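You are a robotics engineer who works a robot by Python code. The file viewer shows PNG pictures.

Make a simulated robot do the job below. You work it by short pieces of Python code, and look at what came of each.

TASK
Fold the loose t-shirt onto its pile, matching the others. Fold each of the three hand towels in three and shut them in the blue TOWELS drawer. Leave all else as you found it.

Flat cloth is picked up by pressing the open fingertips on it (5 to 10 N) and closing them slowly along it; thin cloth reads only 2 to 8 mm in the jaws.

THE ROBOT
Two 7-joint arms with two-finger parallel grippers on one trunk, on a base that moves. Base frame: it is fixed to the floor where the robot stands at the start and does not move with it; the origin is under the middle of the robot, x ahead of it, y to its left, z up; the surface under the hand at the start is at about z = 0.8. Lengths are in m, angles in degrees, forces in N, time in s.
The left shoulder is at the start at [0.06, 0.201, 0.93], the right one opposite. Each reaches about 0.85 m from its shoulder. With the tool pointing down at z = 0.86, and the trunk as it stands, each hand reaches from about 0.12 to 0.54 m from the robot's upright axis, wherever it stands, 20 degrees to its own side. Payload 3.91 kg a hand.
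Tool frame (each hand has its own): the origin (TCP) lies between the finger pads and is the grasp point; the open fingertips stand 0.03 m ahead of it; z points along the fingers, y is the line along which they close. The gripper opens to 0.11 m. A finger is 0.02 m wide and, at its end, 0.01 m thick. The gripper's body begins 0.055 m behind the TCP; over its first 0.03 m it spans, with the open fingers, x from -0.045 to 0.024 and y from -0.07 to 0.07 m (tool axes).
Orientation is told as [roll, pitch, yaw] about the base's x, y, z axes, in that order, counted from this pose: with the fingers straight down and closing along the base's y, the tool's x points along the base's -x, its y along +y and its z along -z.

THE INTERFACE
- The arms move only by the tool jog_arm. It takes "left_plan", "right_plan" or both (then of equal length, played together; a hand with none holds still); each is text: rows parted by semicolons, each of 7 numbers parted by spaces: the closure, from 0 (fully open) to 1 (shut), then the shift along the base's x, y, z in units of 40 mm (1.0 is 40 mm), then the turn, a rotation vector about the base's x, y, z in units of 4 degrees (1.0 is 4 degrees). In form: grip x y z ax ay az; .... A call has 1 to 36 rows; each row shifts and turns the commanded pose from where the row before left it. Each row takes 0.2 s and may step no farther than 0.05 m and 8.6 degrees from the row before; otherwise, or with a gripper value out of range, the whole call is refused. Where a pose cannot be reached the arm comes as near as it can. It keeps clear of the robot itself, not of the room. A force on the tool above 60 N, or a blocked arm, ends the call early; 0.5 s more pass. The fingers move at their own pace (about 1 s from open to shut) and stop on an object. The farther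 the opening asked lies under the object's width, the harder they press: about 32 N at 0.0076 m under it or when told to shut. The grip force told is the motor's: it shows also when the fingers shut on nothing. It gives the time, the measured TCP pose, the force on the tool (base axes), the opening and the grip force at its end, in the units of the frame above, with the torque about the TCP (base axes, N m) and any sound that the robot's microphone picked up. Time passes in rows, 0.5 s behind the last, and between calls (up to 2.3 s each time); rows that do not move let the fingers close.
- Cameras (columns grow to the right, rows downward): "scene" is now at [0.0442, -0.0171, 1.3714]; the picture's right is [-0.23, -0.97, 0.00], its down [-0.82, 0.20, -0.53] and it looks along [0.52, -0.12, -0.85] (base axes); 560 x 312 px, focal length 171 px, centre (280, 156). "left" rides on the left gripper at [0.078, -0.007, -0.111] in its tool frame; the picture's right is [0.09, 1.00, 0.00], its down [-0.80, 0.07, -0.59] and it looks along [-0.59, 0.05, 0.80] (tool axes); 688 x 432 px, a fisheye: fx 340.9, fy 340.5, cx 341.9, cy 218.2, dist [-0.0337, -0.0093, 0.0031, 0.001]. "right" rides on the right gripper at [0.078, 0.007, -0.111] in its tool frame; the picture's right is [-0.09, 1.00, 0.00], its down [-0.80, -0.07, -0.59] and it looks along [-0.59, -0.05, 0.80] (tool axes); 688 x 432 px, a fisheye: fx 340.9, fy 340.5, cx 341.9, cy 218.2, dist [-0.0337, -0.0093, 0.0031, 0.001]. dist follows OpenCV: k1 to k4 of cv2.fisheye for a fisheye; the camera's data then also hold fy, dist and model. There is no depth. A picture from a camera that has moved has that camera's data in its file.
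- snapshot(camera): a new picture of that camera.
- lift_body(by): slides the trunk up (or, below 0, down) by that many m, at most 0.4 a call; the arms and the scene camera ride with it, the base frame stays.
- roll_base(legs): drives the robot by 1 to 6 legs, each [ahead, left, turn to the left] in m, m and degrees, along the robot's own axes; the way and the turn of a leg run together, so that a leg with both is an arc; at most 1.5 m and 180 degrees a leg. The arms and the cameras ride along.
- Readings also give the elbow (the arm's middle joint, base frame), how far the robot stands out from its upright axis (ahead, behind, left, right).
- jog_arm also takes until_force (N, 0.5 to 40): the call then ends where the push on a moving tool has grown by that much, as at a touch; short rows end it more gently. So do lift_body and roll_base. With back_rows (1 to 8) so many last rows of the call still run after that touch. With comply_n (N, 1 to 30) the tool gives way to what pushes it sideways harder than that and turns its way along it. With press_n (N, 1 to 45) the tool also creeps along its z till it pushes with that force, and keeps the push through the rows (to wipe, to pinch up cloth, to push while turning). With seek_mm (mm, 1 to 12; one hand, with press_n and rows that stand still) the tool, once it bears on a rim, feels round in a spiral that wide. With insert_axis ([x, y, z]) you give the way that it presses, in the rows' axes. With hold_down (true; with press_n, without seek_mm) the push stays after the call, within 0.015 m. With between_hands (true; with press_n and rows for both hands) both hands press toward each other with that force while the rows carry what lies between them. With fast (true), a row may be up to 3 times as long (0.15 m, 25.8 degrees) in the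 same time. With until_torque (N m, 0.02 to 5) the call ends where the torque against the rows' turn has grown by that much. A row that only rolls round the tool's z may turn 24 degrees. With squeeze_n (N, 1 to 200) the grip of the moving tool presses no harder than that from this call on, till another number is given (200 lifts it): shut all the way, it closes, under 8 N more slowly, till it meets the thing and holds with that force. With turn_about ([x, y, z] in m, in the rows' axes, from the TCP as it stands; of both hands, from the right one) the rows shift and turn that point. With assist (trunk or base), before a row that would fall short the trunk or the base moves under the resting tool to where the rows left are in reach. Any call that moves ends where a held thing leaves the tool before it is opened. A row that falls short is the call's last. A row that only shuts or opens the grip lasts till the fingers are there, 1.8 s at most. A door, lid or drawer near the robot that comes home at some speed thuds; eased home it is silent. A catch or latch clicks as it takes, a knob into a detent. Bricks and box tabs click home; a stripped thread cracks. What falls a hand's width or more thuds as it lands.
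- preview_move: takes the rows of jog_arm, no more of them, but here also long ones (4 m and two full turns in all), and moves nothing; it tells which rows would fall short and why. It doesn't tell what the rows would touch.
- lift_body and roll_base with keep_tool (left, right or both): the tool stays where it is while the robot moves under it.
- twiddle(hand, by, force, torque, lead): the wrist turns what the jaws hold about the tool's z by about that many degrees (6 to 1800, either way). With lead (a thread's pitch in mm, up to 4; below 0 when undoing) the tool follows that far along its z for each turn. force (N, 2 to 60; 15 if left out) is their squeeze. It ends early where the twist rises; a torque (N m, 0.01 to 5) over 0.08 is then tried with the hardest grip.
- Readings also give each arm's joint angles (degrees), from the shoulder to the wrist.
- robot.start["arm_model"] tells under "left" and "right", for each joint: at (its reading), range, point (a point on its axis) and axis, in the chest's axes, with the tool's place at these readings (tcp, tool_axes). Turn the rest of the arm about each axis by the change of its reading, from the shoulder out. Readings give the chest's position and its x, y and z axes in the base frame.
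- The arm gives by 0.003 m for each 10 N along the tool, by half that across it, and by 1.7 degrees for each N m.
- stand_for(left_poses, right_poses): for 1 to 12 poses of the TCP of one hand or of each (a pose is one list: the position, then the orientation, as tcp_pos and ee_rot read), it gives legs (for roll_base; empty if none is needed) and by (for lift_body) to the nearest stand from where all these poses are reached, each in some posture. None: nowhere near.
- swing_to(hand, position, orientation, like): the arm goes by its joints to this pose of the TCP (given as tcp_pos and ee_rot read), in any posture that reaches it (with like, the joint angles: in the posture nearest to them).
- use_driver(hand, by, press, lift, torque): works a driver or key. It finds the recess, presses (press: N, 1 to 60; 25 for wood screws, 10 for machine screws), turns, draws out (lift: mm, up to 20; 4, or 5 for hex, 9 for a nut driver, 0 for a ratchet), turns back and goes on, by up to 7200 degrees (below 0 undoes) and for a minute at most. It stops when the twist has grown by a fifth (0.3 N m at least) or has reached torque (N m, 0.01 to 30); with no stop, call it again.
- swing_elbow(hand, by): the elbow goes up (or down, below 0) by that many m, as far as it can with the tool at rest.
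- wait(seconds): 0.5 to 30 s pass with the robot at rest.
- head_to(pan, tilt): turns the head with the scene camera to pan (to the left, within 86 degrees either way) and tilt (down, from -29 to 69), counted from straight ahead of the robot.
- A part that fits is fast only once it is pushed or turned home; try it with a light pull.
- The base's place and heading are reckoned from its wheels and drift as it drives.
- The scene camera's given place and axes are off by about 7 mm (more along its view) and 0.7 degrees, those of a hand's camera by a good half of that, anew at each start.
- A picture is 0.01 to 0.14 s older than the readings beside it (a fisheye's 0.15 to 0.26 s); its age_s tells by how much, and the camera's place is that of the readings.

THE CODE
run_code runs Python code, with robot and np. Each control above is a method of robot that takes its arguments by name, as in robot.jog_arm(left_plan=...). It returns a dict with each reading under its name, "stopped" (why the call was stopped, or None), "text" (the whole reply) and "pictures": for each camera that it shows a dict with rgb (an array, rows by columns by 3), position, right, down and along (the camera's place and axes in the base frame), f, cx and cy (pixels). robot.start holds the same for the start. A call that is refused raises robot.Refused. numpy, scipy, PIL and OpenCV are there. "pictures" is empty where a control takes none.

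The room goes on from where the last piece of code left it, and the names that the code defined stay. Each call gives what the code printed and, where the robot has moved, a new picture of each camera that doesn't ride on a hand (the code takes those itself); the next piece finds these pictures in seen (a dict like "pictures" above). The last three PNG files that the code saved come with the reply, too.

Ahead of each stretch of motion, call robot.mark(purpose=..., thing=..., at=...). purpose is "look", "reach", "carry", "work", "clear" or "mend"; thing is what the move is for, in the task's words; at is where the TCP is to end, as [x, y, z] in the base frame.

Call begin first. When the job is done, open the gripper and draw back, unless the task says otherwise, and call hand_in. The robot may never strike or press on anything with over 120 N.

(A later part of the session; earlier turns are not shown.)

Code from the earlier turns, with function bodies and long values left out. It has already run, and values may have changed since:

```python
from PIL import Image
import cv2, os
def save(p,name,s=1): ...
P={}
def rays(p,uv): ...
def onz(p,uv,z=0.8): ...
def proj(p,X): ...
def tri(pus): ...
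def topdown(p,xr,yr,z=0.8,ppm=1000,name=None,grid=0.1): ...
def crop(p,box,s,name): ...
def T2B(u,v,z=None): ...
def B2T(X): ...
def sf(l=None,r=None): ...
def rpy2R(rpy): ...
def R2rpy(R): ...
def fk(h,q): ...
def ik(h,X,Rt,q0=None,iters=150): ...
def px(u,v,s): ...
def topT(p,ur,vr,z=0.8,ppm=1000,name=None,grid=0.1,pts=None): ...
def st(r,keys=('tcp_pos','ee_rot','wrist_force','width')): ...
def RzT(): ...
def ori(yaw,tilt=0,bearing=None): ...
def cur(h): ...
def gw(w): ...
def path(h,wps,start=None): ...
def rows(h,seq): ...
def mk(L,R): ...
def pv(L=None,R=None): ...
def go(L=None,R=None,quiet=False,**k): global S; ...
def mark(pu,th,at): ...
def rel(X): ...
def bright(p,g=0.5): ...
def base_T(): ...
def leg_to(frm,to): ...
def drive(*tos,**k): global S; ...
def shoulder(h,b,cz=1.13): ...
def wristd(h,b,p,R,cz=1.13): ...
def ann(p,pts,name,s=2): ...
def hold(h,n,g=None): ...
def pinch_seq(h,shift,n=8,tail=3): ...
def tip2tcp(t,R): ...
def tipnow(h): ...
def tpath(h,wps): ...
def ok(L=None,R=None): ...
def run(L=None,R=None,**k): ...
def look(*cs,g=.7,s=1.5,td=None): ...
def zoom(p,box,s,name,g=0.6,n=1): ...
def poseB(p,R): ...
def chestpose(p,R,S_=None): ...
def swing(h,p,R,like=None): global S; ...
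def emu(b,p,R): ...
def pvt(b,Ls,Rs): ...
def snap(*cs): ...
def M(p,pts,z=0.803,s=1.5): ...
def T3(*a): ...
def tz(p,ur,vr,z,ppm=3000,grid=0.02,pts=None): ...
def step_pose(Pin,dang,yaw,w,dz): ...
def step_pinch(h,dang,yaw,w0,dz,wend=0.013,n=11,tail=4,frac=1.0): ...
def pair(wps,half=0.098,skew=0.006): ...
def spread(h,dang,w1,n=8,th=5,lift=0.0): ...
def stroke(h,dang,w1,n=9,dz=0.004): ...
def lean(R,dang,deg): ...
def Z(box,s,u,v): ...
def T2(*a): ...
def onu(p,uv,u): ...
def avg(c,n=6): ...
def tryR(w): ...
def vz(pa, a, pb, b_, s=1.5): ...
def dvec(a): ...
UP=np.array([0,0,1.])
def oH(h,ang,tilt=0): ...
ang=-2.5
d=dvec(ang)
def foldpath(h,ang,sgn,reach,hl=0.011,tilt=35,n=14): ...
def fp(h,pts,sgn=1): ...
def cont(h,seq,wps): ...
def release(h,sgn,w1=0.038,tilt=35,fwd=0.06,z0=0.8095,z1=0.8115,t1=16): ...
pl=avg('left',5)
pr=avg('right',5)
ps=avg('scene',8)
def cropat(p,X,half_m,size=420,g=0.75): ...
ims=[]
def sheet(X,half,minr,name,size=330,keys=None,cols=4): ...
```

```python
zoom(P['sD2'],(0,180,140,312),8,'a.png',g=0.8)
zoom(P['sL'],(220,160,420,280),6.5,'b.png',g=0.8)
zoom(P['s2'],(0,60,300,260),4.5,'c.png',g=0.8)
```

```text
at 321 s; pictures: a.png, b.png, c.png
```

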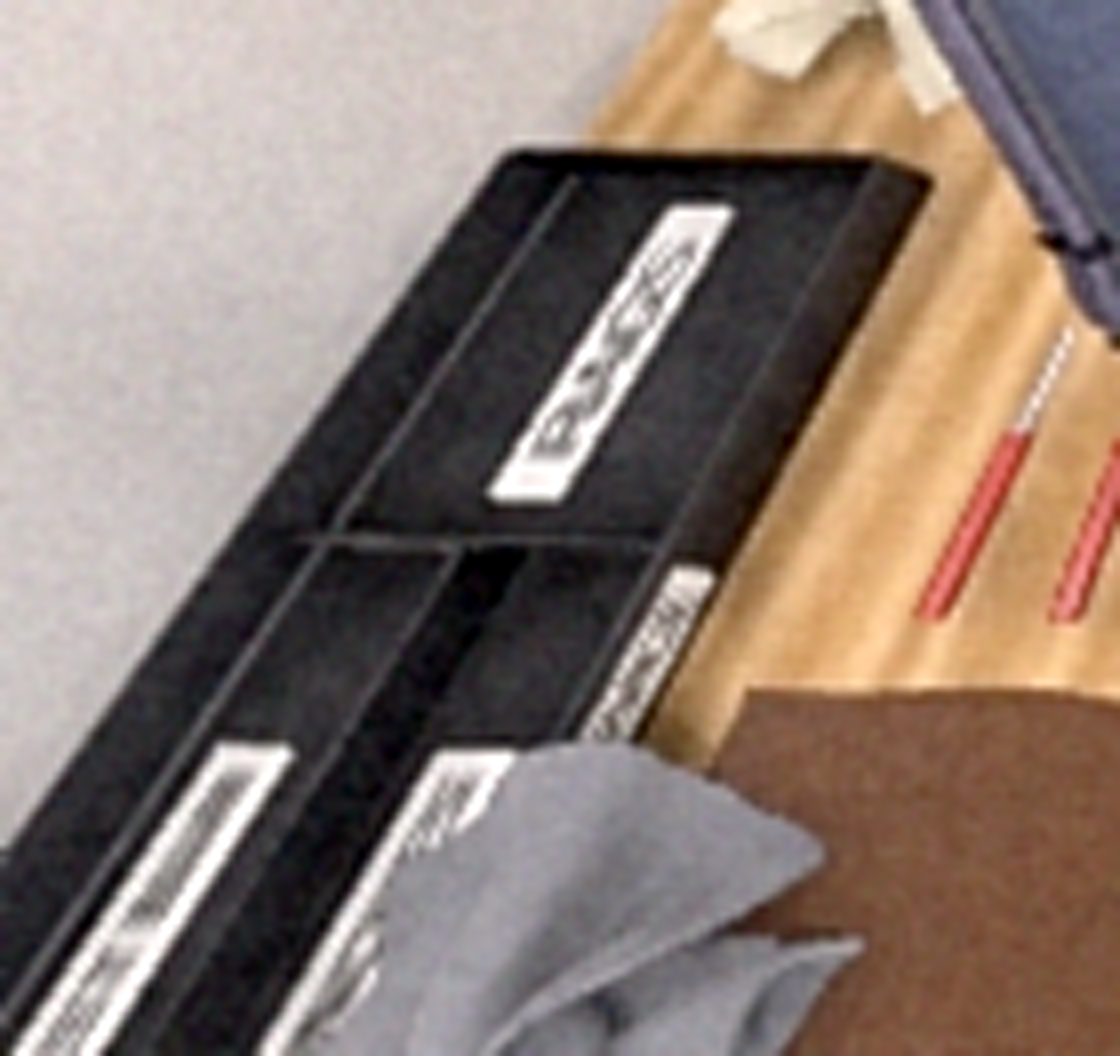

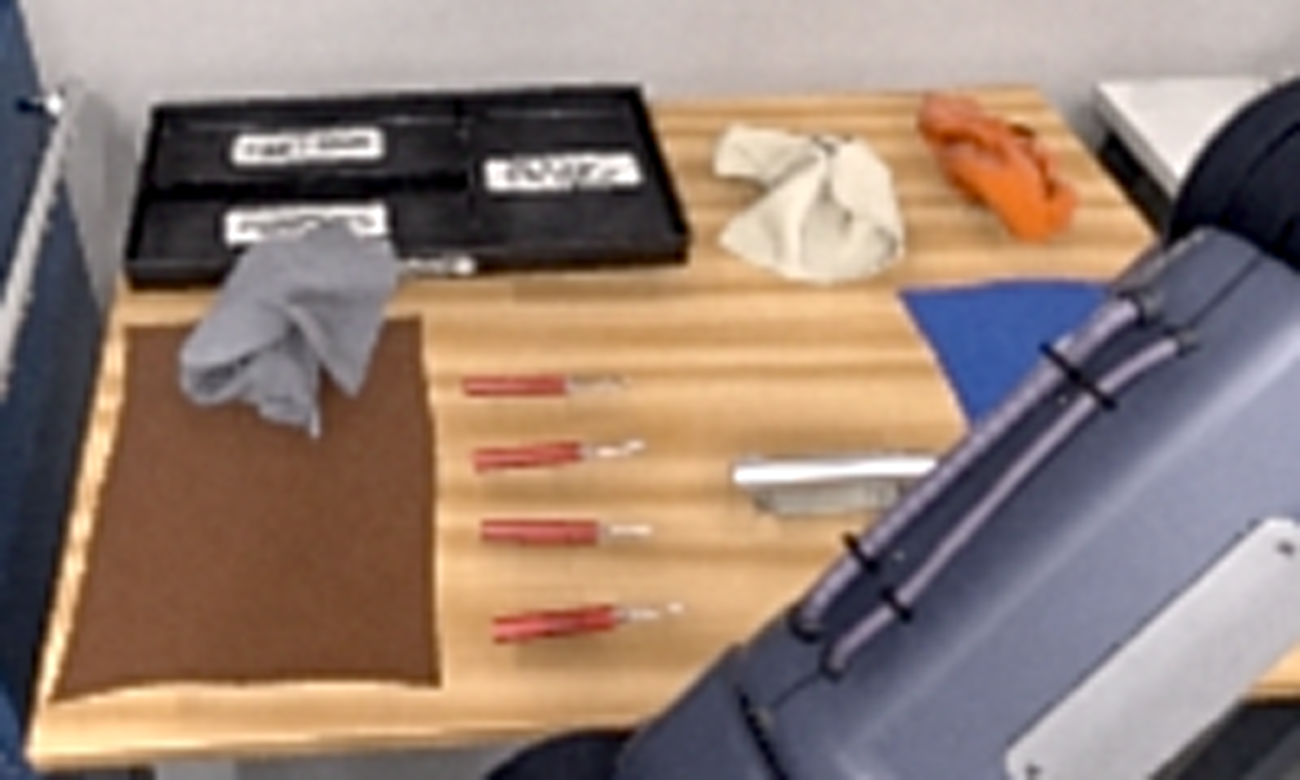

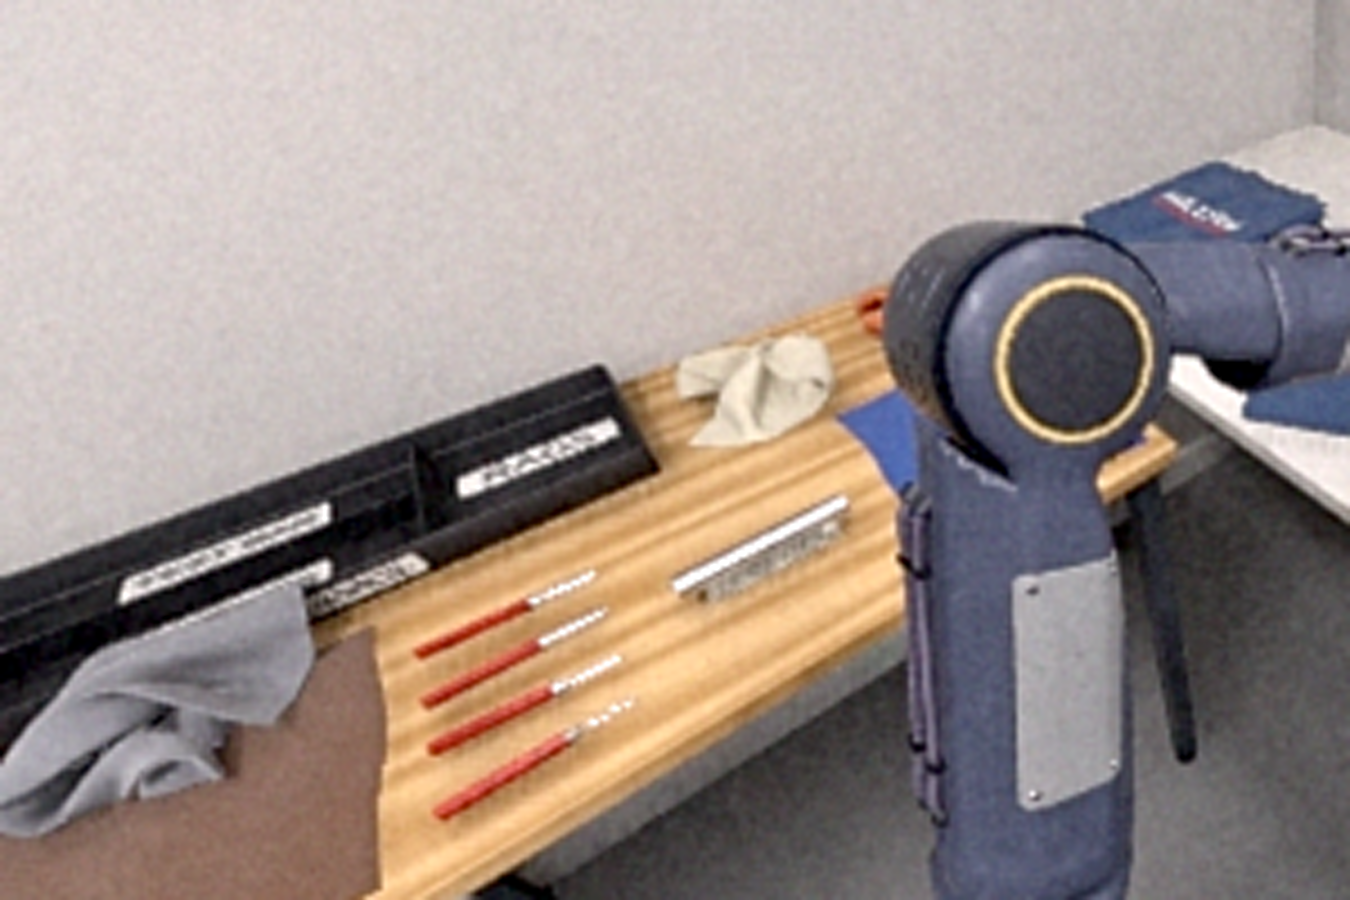

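```python
zoom(pl,(40,55,370,200),4,'left.png',g=0.7); zoom(pr,(305,45,635,190),4,'right.png',g=0.7)
print(T3((pl,(519,139),1.5),(pr,(936,147),1.5)), T3((pl,(79,179),1.5),(pr,(478,146),1.5)))
print(T3((pl,(502,277),1.5),(pr,(906,251),1.5)), T3((pl,(99,270),1.5),(pr,(485,267),1.5)))
print(T3((pl,(526,115),1.5),(pr,(935,128),1.5)), T3((pl,(88,140),1.5),(pr,(483,91),1.5)))
```

```text
(array([ 0.5915, -0.3104,  0.816 ]), array([0.0022, 0.0022])) (array([ 0.5939, -0.5546,  0.8185]), array([0.0021, 0.0021]))
(array([ 0.6608, -0.3137,  0.8108]), array([0.0015, 0.0015])) (array([ 0.6535, -0.5602,  0.8169]), array([0.003, 0.003]))
(array([ 0.5819, -0.3081,  0.8109]), array([0.002, 0.002])) (array([ 0.5733, -0.55  ,  0.8087]), array([0.0031, 0.0031]))
at 321 s; pictures: left.png, right.png
```

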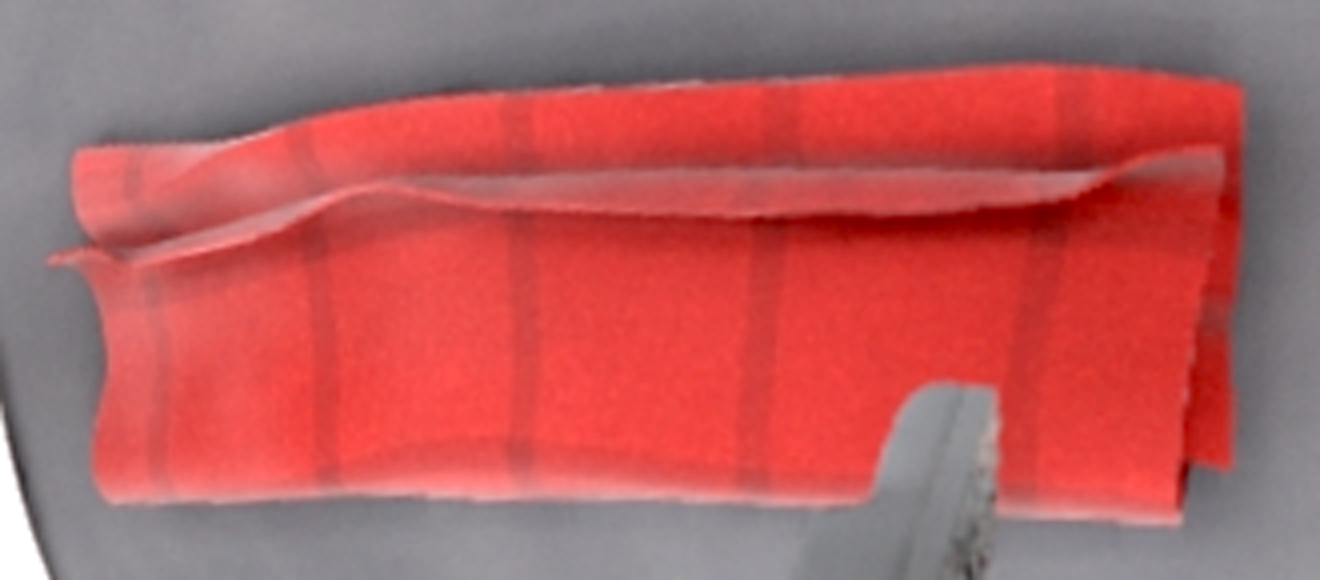

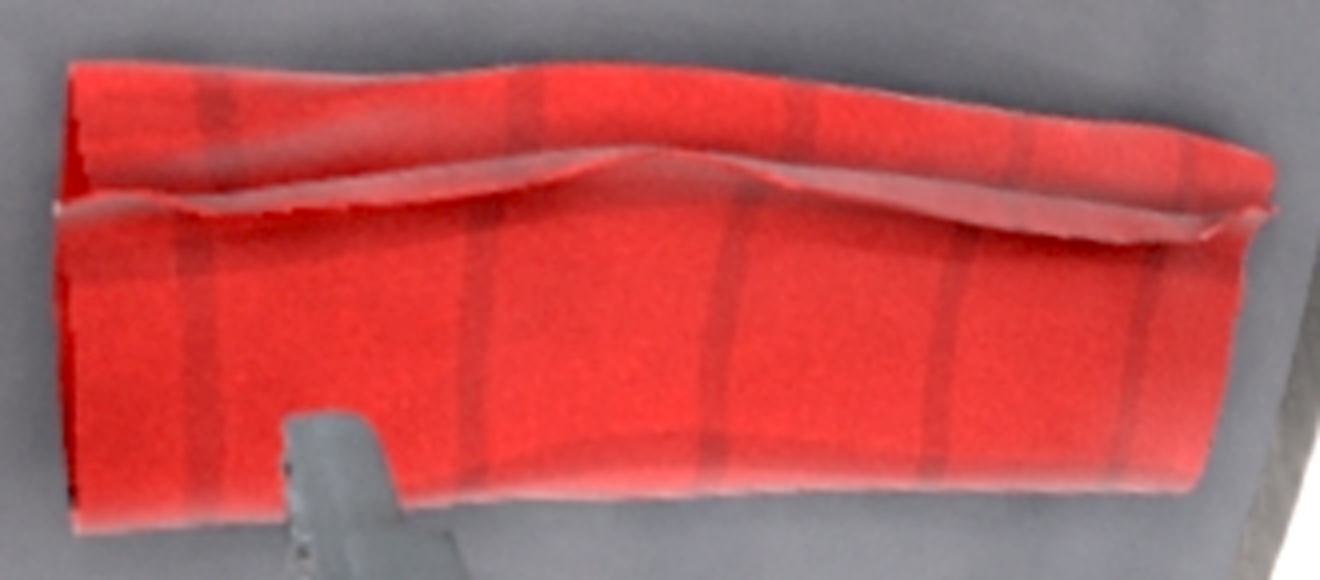

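```python
HL=np.array([0.598,-0.352,0.8105]); HR=np.array([0.596,-0.512,0.8105])
g26=gw(0.026)
Lp=tpath('left',[(13,HL+UP*0.03,oH('left',ang),g26),(17,HL,None,None)])
Rp=tpath('right',[(13,HR+UP*0.03,oH('right',ang),g26),(17,HR,None,None)])
mark('mend','red wiper',Rp[-1][0])
run(Lp,Rp)
pl,pr=look('left','right')
```

```text
t 324.4 stopped None base [0.0453, -0.4676, -13.0] T [ 0.1357 -0.4498] chest z 1.1283
  left T [ 0.5976 -0.3515  0.8404] rpyT [ -0.1  -0.2 -92.6] F [-0.2, 0.3, -0.5] w 0.0257 gf 0.0 q [-39.1, 68.7, -42.9, 100.5, 41.8, 31.8, -111.1]
  right T [ 0.5962 -0.5123  0.8405] rpyT [ 0.1 -0.1 87.6] F [0.2, 0.2, 0.9] w 0.0263 gf 0.1 q [-24.9, 62.8, -12.0, 95.4, -16.6, 29.9, -55.9]
  >> ["left joints allow a turn about the tool's z of: [140.0, -300.0]", "right joints allow a turn about the tool's z of: [80.0, -150.0]"]
at 324 s; pictures: scene, left.png, right.png
```

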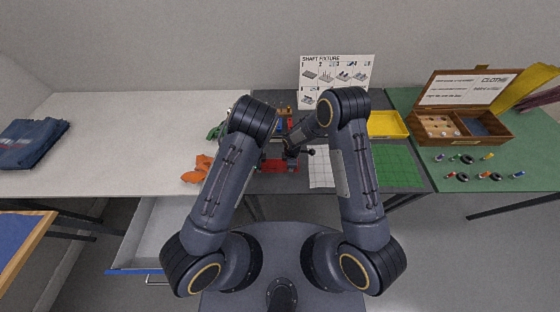

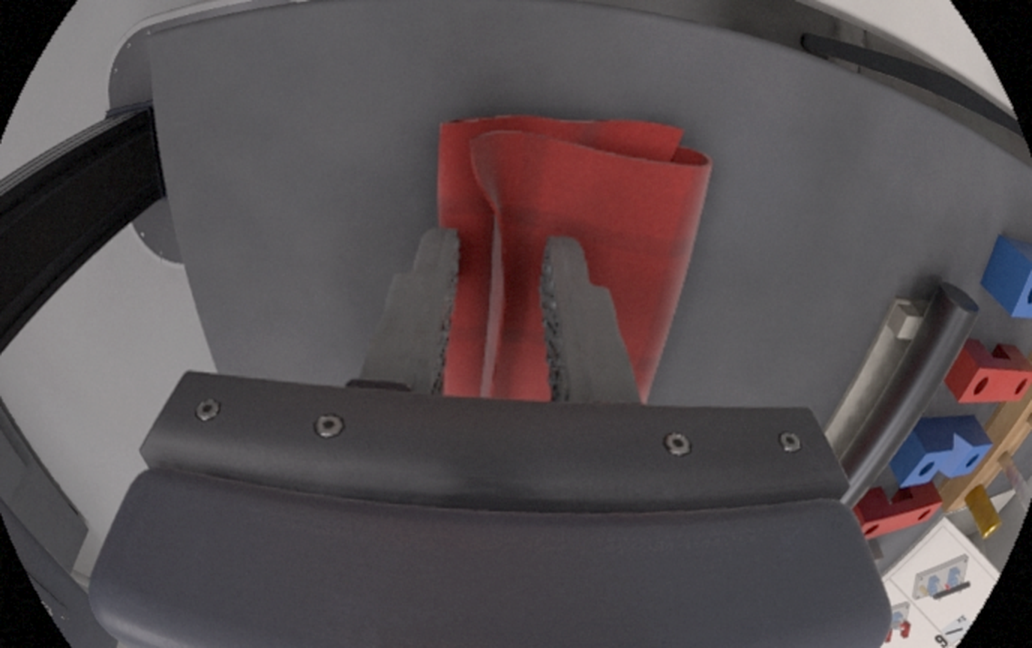

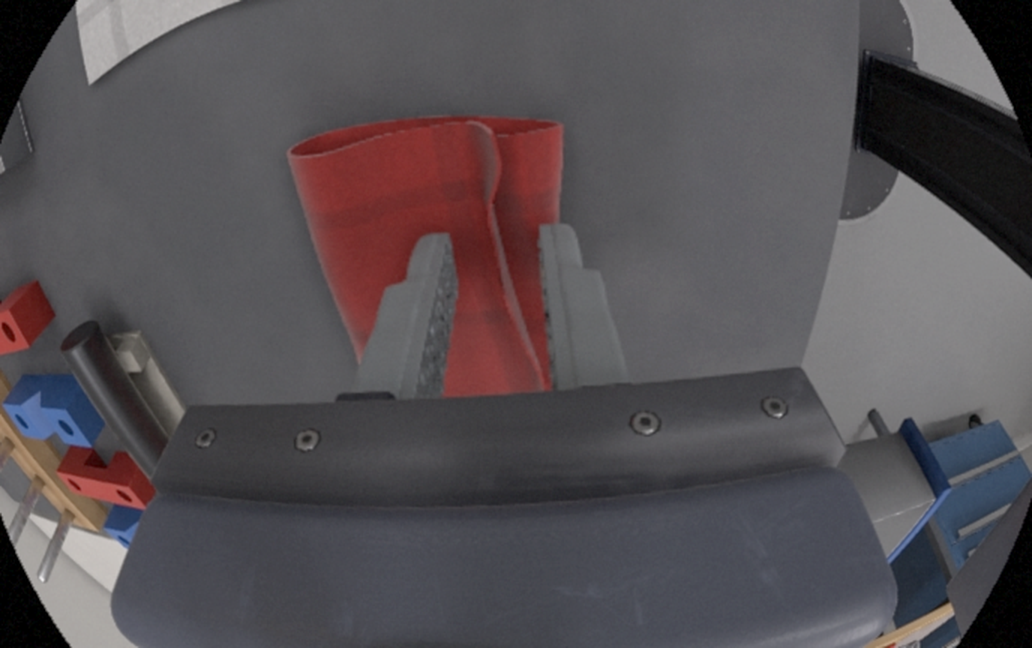

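```python
pp={}
for h,ue,ve in (('left',0.736,-0.354),('right',0.727,-0.5155)):
    t0=tipnow(h)-UP*0.002
    pp[h]=tpath(h,[(1,t0,None,gw(0.018)),(3,t0,None,1.0),(6,t0,None,1.0),(9,t0+d*0.02+UP*0.032,None,1.0),(12,(0.665,(t0[1]+ve)/2,0.858),oH(h,ang,-4),1.0),(15,(ue-0.022,ve,0.836),oH(h,ang,-8),1.0),(18,(ue,ve,0.808),oH(h,ang,-10),1.0)])
mark('mend','red wiper',pp['right'][-1][0])
run(pp['left'],pp['right'])
pl,pr=look('left','right')
```

```text
t 338.1 stopped None base [0.0453, -0.4676, -13.0] T [ 0.1357 -0.4498] chest z 1.129
  left T [ 0.7413 -0.3542  0.8376] rpyT [ -9.9   0.  -92.6] F [0.0, 0.3, -0.1] w 0.002 gf 9.9 q [-23.2, 85.3, -48.8, 49.8, 33.4, 69.0, -96.1]
  right T [ 0.7325 -0.5159  0.837 ] rpyT [ 9.5 -0.1 87.6] F [0.4, 0.3, 0.4] w 0.002 gf 15.1 q [-13.4, 81.2, -5.4, 45.9, -12.8, 67.1, -69.6]
  >> ["left joints allow a turn about the tool's z of: [90.0, -280.0]", "right joints allow a turn about the tool's z of: [260.0, -110.0]"]
at 338 s; pictures: scene, left.png, right.png
```

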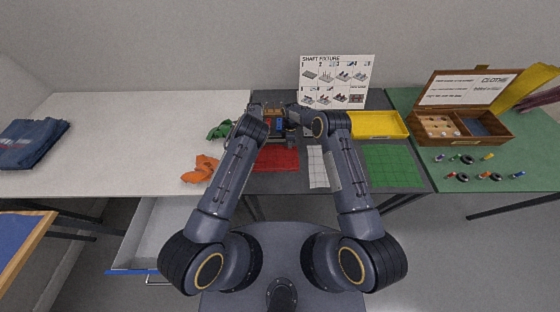

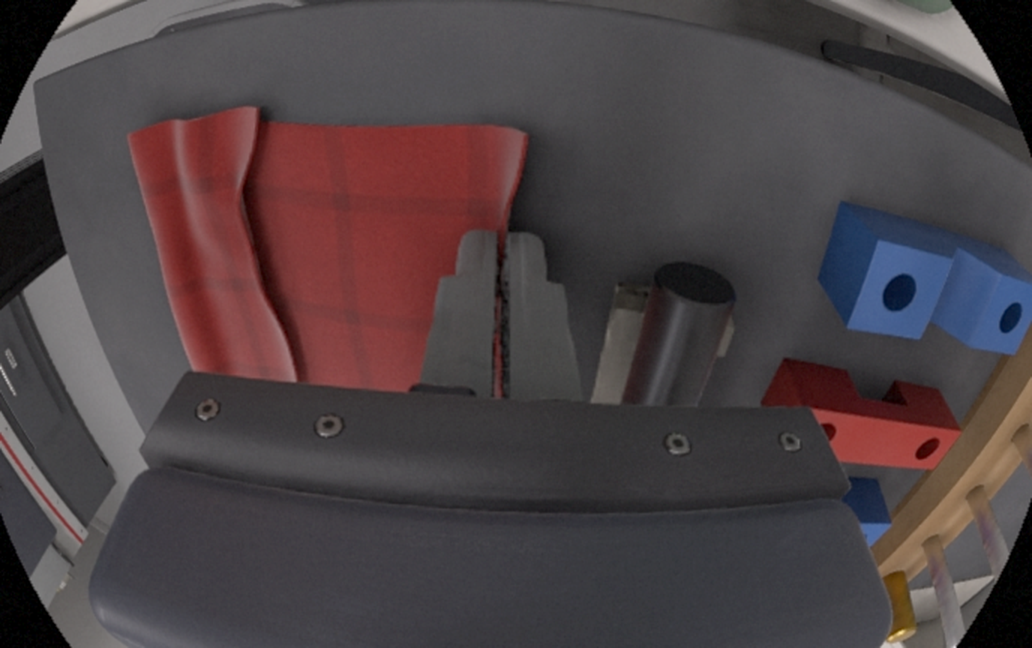

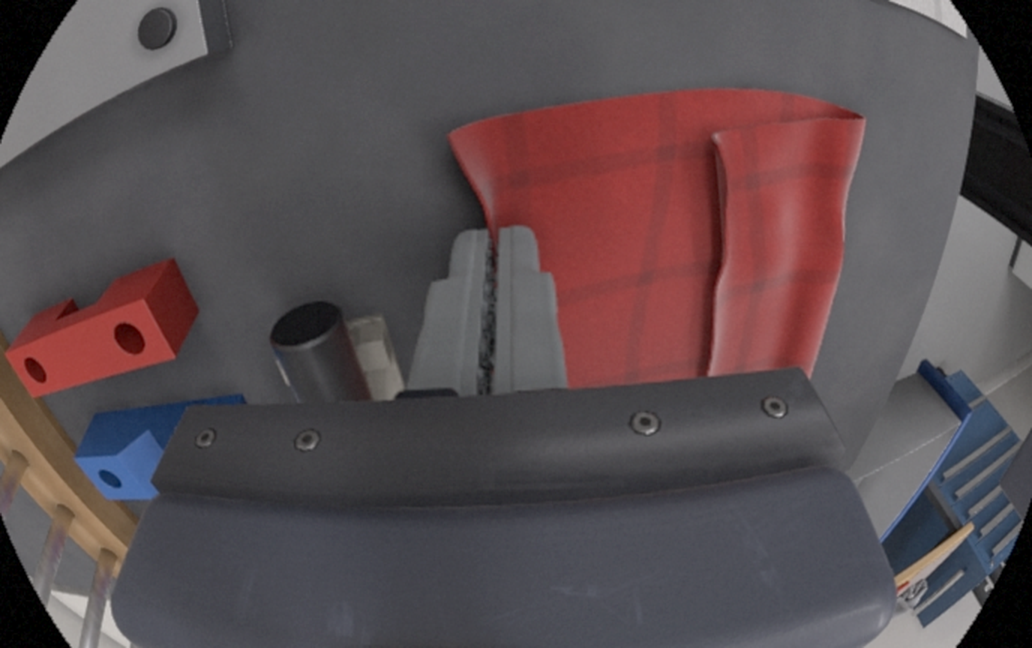

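```python
hl=M(pl,[(259,109),(243,200),(260,270),(293,360)],0.811); hr=M(pr,[(714,135),(727,190),(721,275),(711,350)],0.811); print(hl,hr)
print(M(pl,[(128,134),(165,280)],0.805),M(pr,[(865,119),(838,270)],0.805))
pp={}
for h,q in (('left',(hl[2,0]-0.001,-0.362,0.806)),('right',(hr[2,0]-0.001,-0.505,0.806))):
    t0=tipnow(h); q=np.array(q)
    pp[h]=tpath(h,[(3,t0+UP*0.001,None,g26),(4,t0+UP*0.002,None,g26),(7,t0+UP*0.028,oH(h,ang,-5),g26),(11,q+UP*0.028,oH(h,ang),g26),(14,q+UP*0.002,None,None)])
mark('mend','red wiper',pp['right'][-1][0])
run(pp['left'],pp['right'])
pl,pr=look('left','right')
```

```text
[[ 0.6558 -0.3038  0.811 ]
 [ 0.6426 -0.3371  0.811 ]
 [ 0.644  -0.3662  0.811 ]
 [ 0.6494 -0.4095  0.811 ]] [[ 0.655  -0.548   0.811 ]
 [ 0.6492 -0.5281  0.811 ]
 [ 0.6488 -0.4944  0.811 ]
 [ 0.649  -0.4587  0.811 ]]
[[ 0.5727 -0.308   0.805 ]
 [ 0.5741 -0.3815  0.805 ]] [[ 0.5766 -0.551   0.805 ]
 [ 0.5789 -0.4806  0.805 ]]
t 341.6 stopped None base [0.0453, -0.4676, -13.0] T [ 0.1357 -0.4498] chest z 1.1279
  left T [ 0.6432 -0.3619  0.8376] rpyT [ -0.2  -0.2 -92.4] F [-0.3, 0.9, 0.3] w 0.0259 gf 0.0 q [-37.1, 72.9, -44.5, 89.4, 39.2, 38.5, -106.3]
  right T [ 0.6479 -0.5053  0.8385] rpyT [ 0.2  0.2 87.2] F [0.2, 0.2, 0.6] w 0.0259 gf 0.0 q [-21.6, 67.2, -9.6, 82.3, -16.9, 38.2, -57.9]
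  >> ["left joints allow a turn about the tool's z of: [130.0, -290.0]", "right joints allow a turn about the tool's z of: [80.0, -140.0]"]
at 342 s; pictures: scene, left.png, right.png
```

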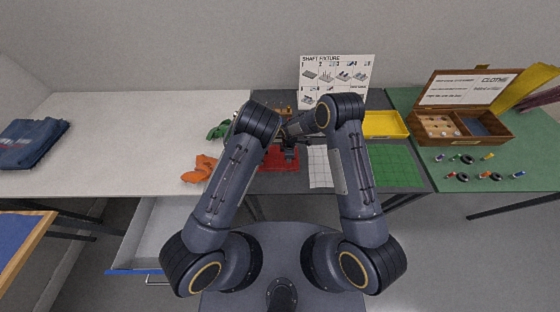

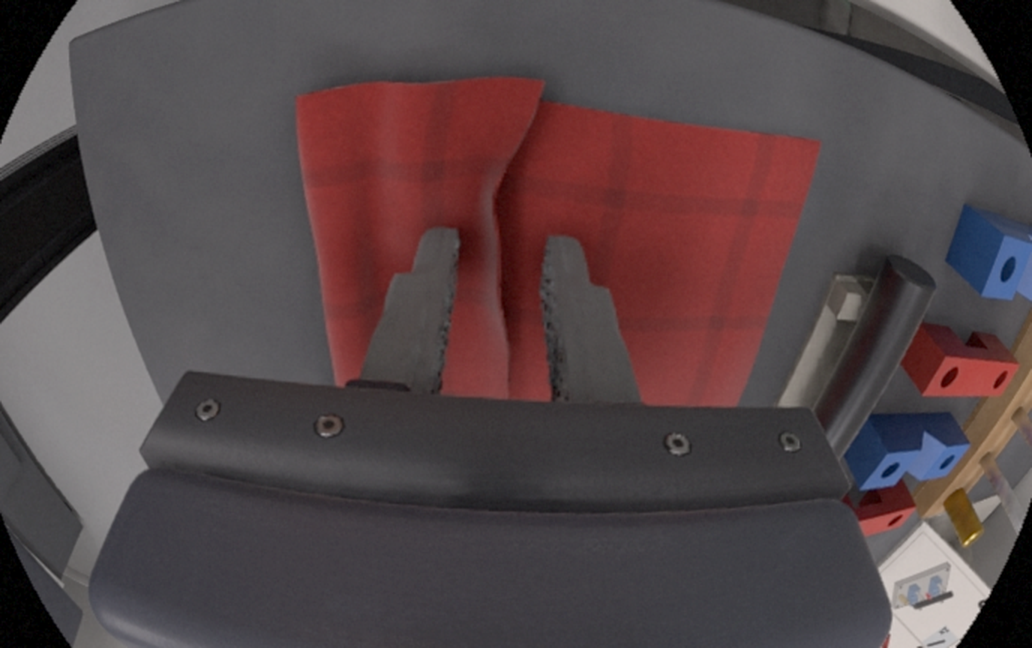

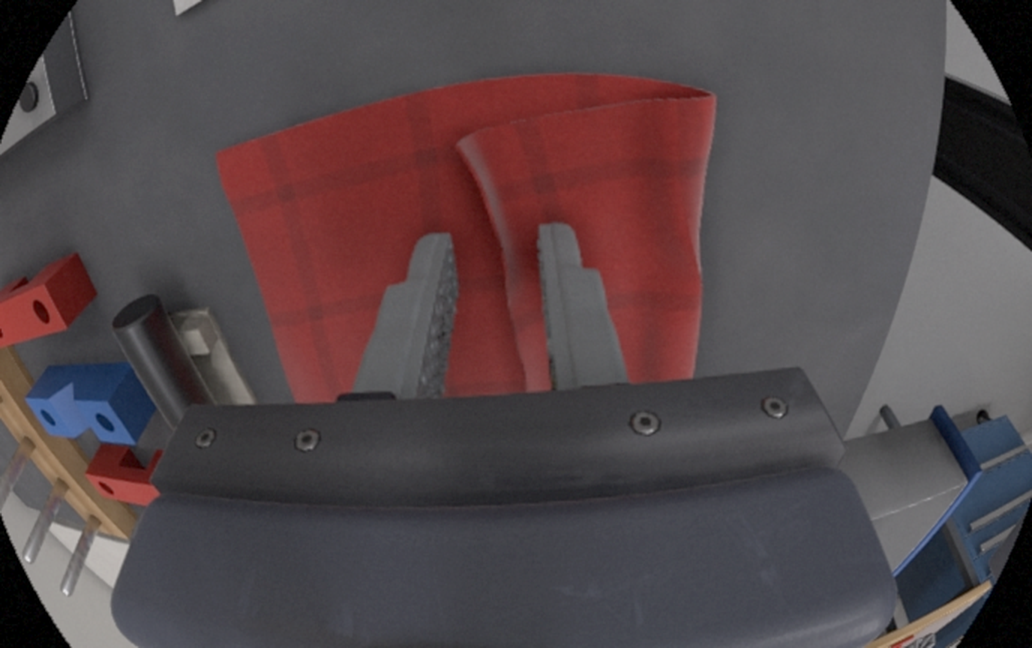

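```python
pp={}
for h,ue,ve in (('left',0.505,-0.356),('right',0.498,-0.4995)):
    t0=tipnow(h); t0[2]=0.8042; t1=t0-d*0.006
    pp[h]=tpath(h,[(1,t0,None,g26),(2,t0,None,gw(0.018)),(5,t1,None,1.0),(8,t1,None,1.0),(11,t1-d*0.02+UP*0.032,None,1.0),(14,(0.575,(t0[1]+ve)/2,0.856),None,1.0),(17,(ue+0.022,ve,0.834),None,1.0),(20,(ue,ve,0.807),None,1.0)])
mark('mend','red wiper',pp['right'][-1][0])
run(pp['left'],pp['right'])
pl,pr=look('left','right')
```

```text
t 346.4 stopped None base [0.0453, -0.4676, -13.0] T [ 0.1357 -0.4498] chest z 1.1285
  left T [ 0.5055 -0.3555  0.8376] rpyT [ -0.3  -0.2 -92.4] F [0.0, 0.1, 0.0] w 0.0018 gf 31.3 q [-40.9, 62.5, -34.7, 118.5, 45.5, 16.8, -114.5]
  right T [ 0.4979 -0.4988  0.8373] rpyT [ 0.4  0.2 87.4] F [0.4, 0.8, 0.6] w 0.0018 gf 31.6 q [-35.2, 60.7, -15.0, 113.6, -16.9, 16.8, -46.0]
  >> ["left joints allow a turn about the tool's z of: [160.0, -60.0]", "right joints allow a turn about the tool's z of: [70.0, -170.0]"]
at 346 s; pictures: scene, left.png, right.png
```

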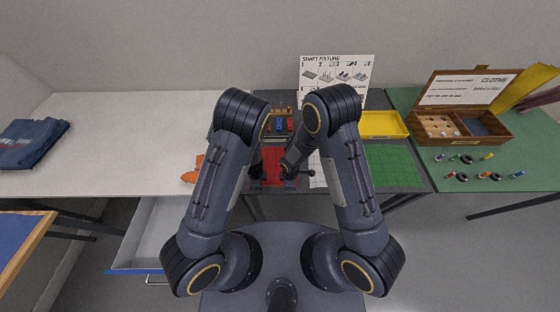

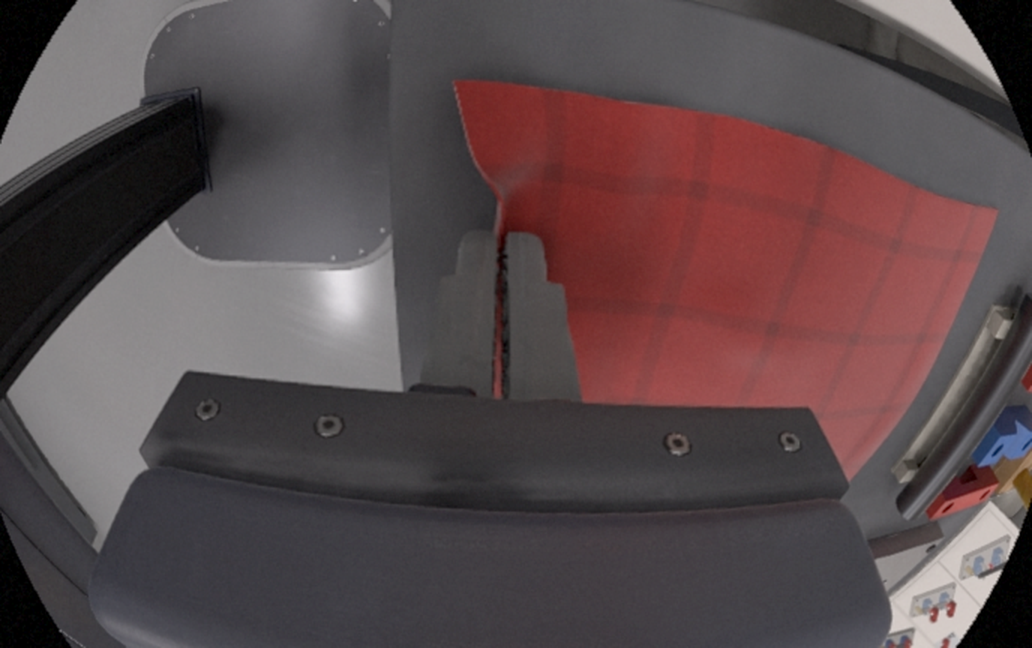

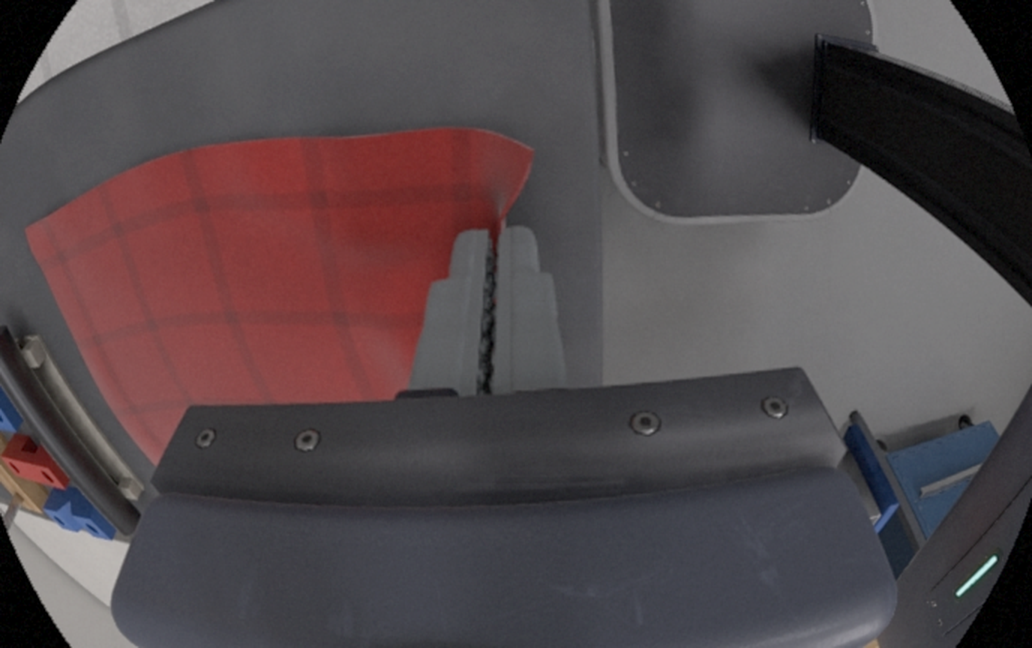

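```python
b=base_T(); pp={}
for h,sg in (('left',1),('right',-1)):
    t0=tipnow(h)
    w=[(3,t0+UP*0.001,None,g26),(4,t0+UP*0.002,None,g26),(8,t0+UP*0.06,None,gw(0.035))]
    if h=='right': w+=[(14,(b[0]+0.46,b[1]-0.14,0.97),ori(90),gw(0.035))]
    pp[h]=tpath(h,w)
mark('clear','red wiper',pp['right'][-1][0])
run(pp['left'],pp['right'],quiet=True)
swing('left',(b[0]+0.46,b[1]+0.14,1.0),ori(-90),like=[0,38,20,100,-40,52,-42])
pl,pr=look('left','right')
print(M(pl,[(0,0)],0.801))
a=topT(bright(pl,.7),(0.42,0.9),(-0.62,-0.18),z=0.802,ppm=1500,grid=0.05,pts=[(0.495,-0.299),(0.744,-0.3135),(0.735,-0.561),(0.486,-0.549)]); b_=topT(bright(pr,.7),(0.42,0.9),(-0.62,-0.18),z=0.802,ppm=1500,grid=0.05,pts=[(0.495,-0.299),(0.744,-0.3135),(0.735,-0.561),(0.486,-0.549)])
Image.fromarray(np.hstack([a,b_])).save('top.png')
```

```text
t 353.9 stopped None base [0.0453, -0.4676, -13.0] T [ 0.1357 -0.4498] chest z 1.129
  left T [ 0.5953 -0.309   1.    ] rpyT [  0.   0. -90.] F [-0.3, 0.6, 0.0] w 0.0346 gf 0.1 q [6.7, 35.2, 22.5, 103.1, -40.3, 55.9, -48.9]
  right T [ 0.5957 -0.5891  0.9997] rpyT [-0.1 -0.2 90. ] F [0.3, 0.1, 0.4] w 0.0346 gf 0.0 q [-22.6, 37.0, -12.4, 100.1, -16.1, 48.9, -68.3]
[[ 0.1276 -0.1382  0.801 ]]
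at 354 s; pictures: scene, left.png, right.png, top.png
```

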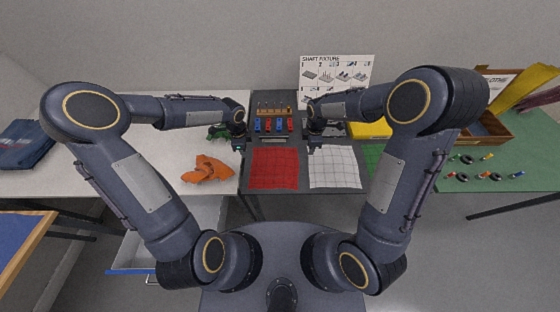

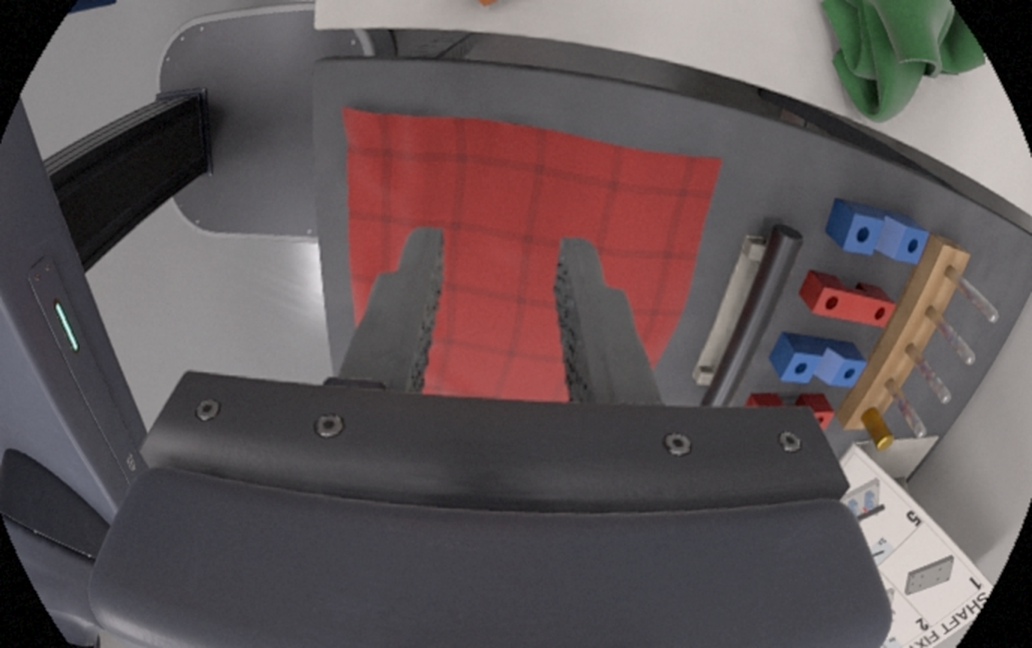

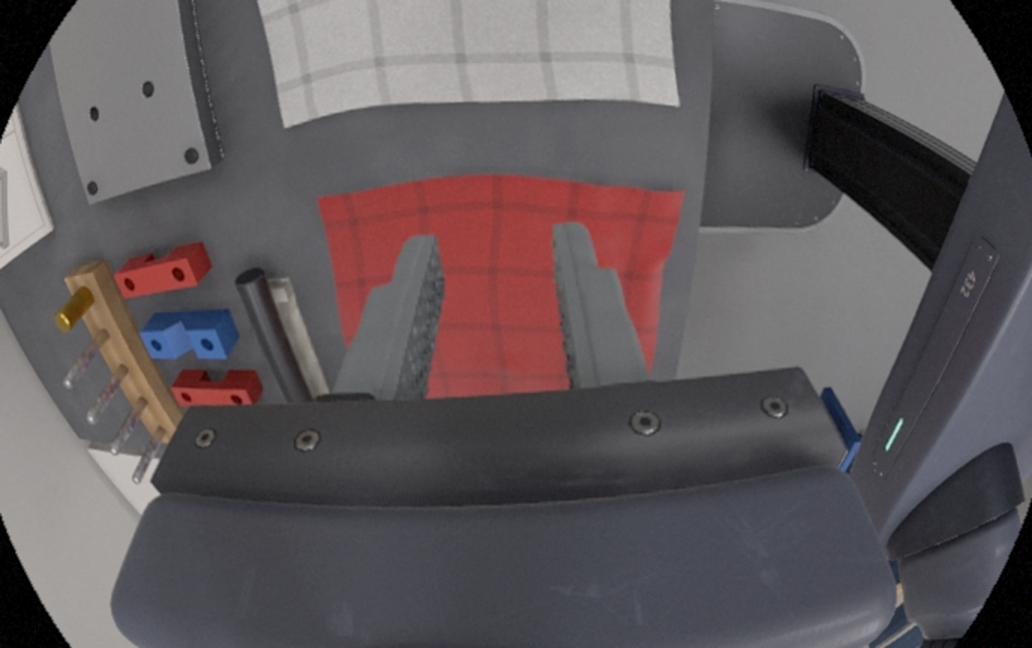

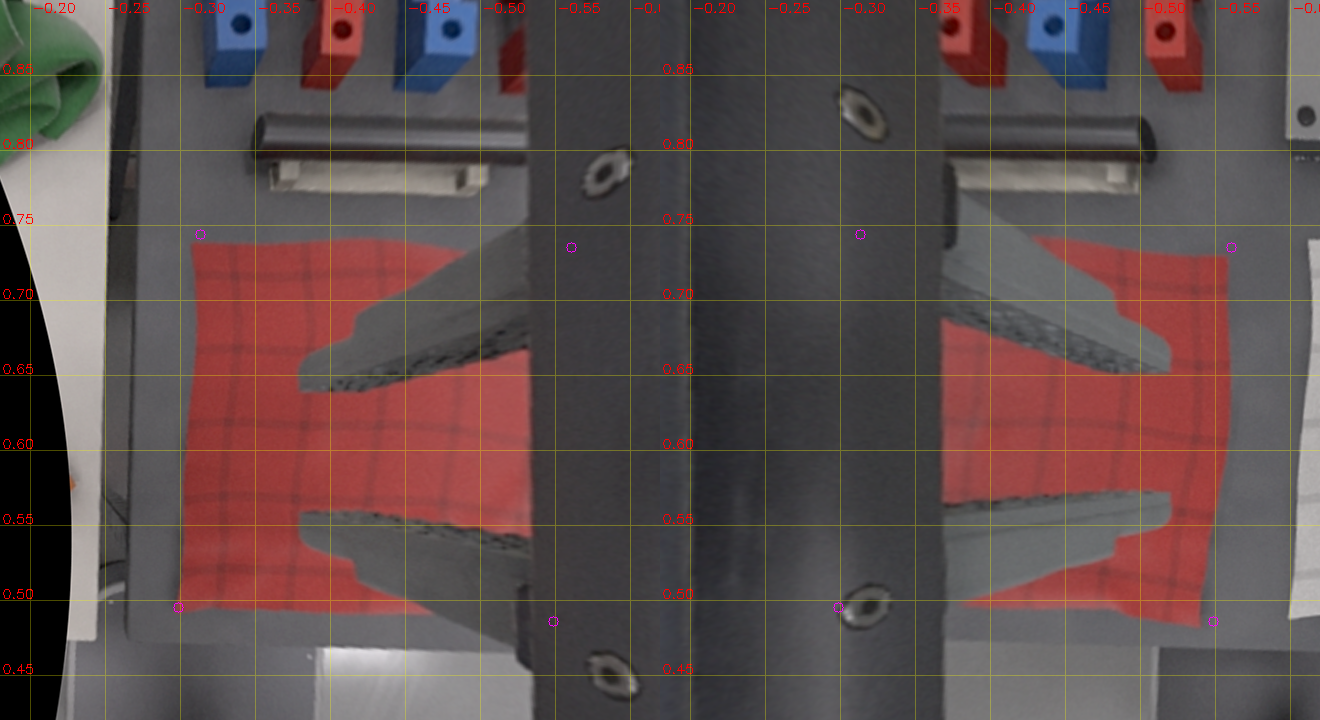

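```python
mark('reach','orange hand towel',(0.61,-0.22,1.0))
drive((0.15,-0.08,0))
pl=avg('left',4); pr=avg('right',4); ps=avg('scene',6); P['lO0'],P['rO0'],P['sO0']=pl,pr,ps
save(bright(pl,.8),'left.png',1.5); save(bright(pr,.8),'right.png',1.5)
topT(bright(ps,.8),(0.4,1.1),(-0.4,0.3),z=0.81,ppm=1200,grid=0.05,name='scene.png')
```

```text
t 356.7 stopped None base [0.1323, -0.0882, -11.7] T [ 0.147  -0.0607] chest z 1.129
  left T [0.6076 0.0912 0.9999] rpyT [  0.    0.  -88.4] F [0.2, 0.3, 0.0] w 0.0346 gf 0.1 q [6.6, 35.3, 22.4, 103.1, -40.2, 55.9, -49.0]
  right T [ 0.6154 -0.1884  0.9997] rpyT [-0.1 -0.2 91.4] F [0.2, 0.1, 0.3] w 0.0346 gf 0.1 q [-22.7, 37.0, -12.4, 100.1, -16.1, 48.9, -68.3]
at 357 s; pictures: scene, left.png, right.png, scene.png
```

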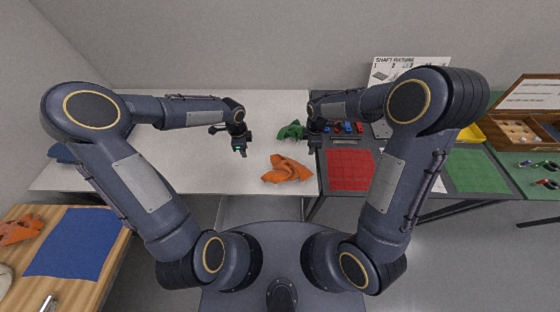

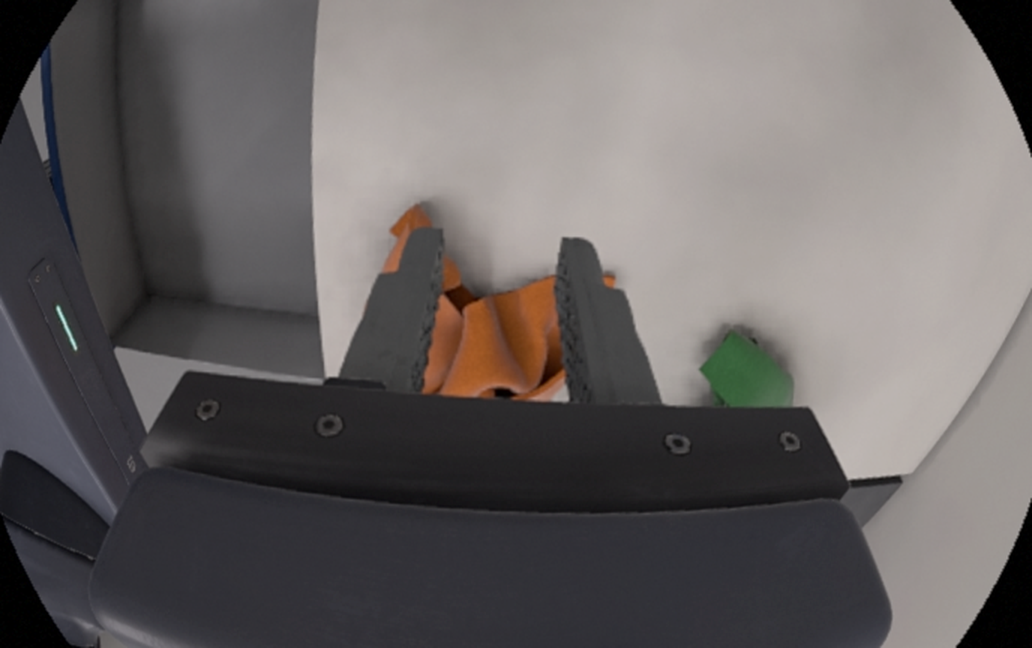

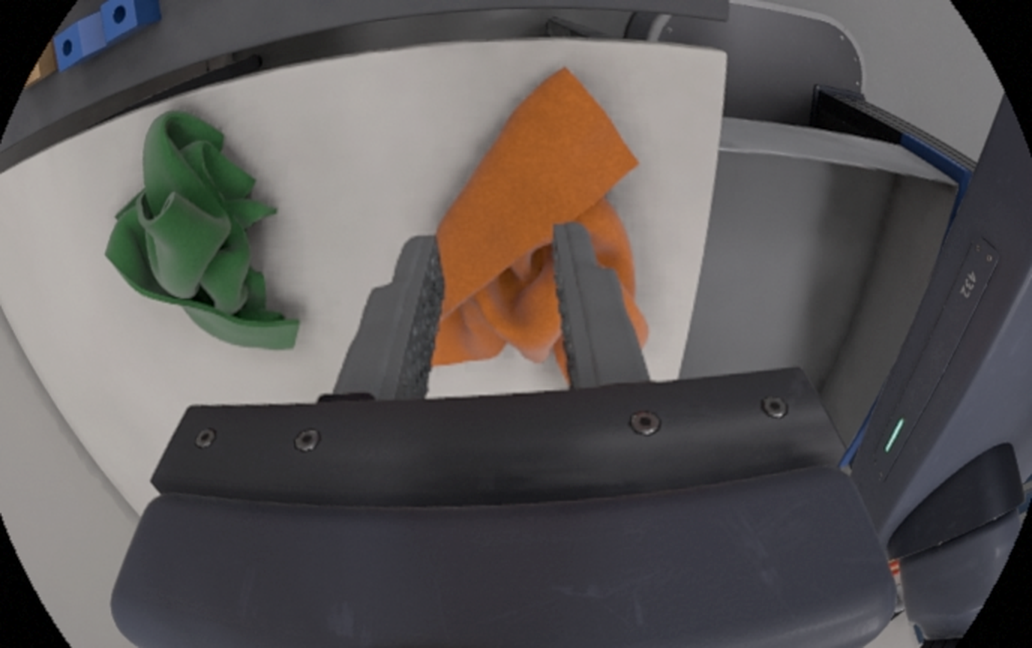

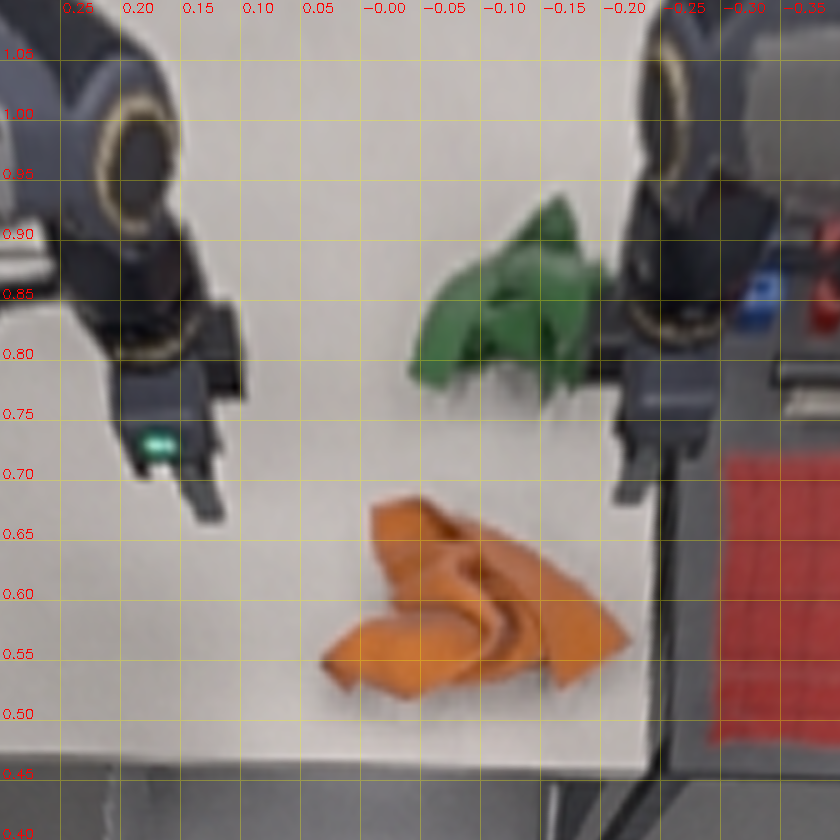

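```python
zoom(pr,(270,30,450,270),5,'right.png',g=0.8)
zoom(ps,(250,140,330,195),14,'scene.png',g=0.8)
print('A',T3((pr,(638,162),1.5),(P['lF1'],(829,66),1.5)),'tip',T3((pr,(566,68),1.5),(P['lF1'],(695,125),1.5)))
print('table corner',M(pr,[(727,53)],0.8), M(P['left_'] if False else P['lT0'],[(0,0)],0.8))
zoom(P['right'],(200,160,420,280),6,'a.png',g=0.8)
```

```text
A (array([ 0.5311, -0.1601,  0.7938]), array([0.0001, 0.0001])) tip (array([ 0.578 , -0.225 ,  0.7895]), array([0.0022, 0.0022]))
table corner [[ 0.4748 -0.239   0.8   ]] [[ 0.1415 -0.1968  0.8   ]]
at 357 s; pictures: right.png, scene.png, a.png
```

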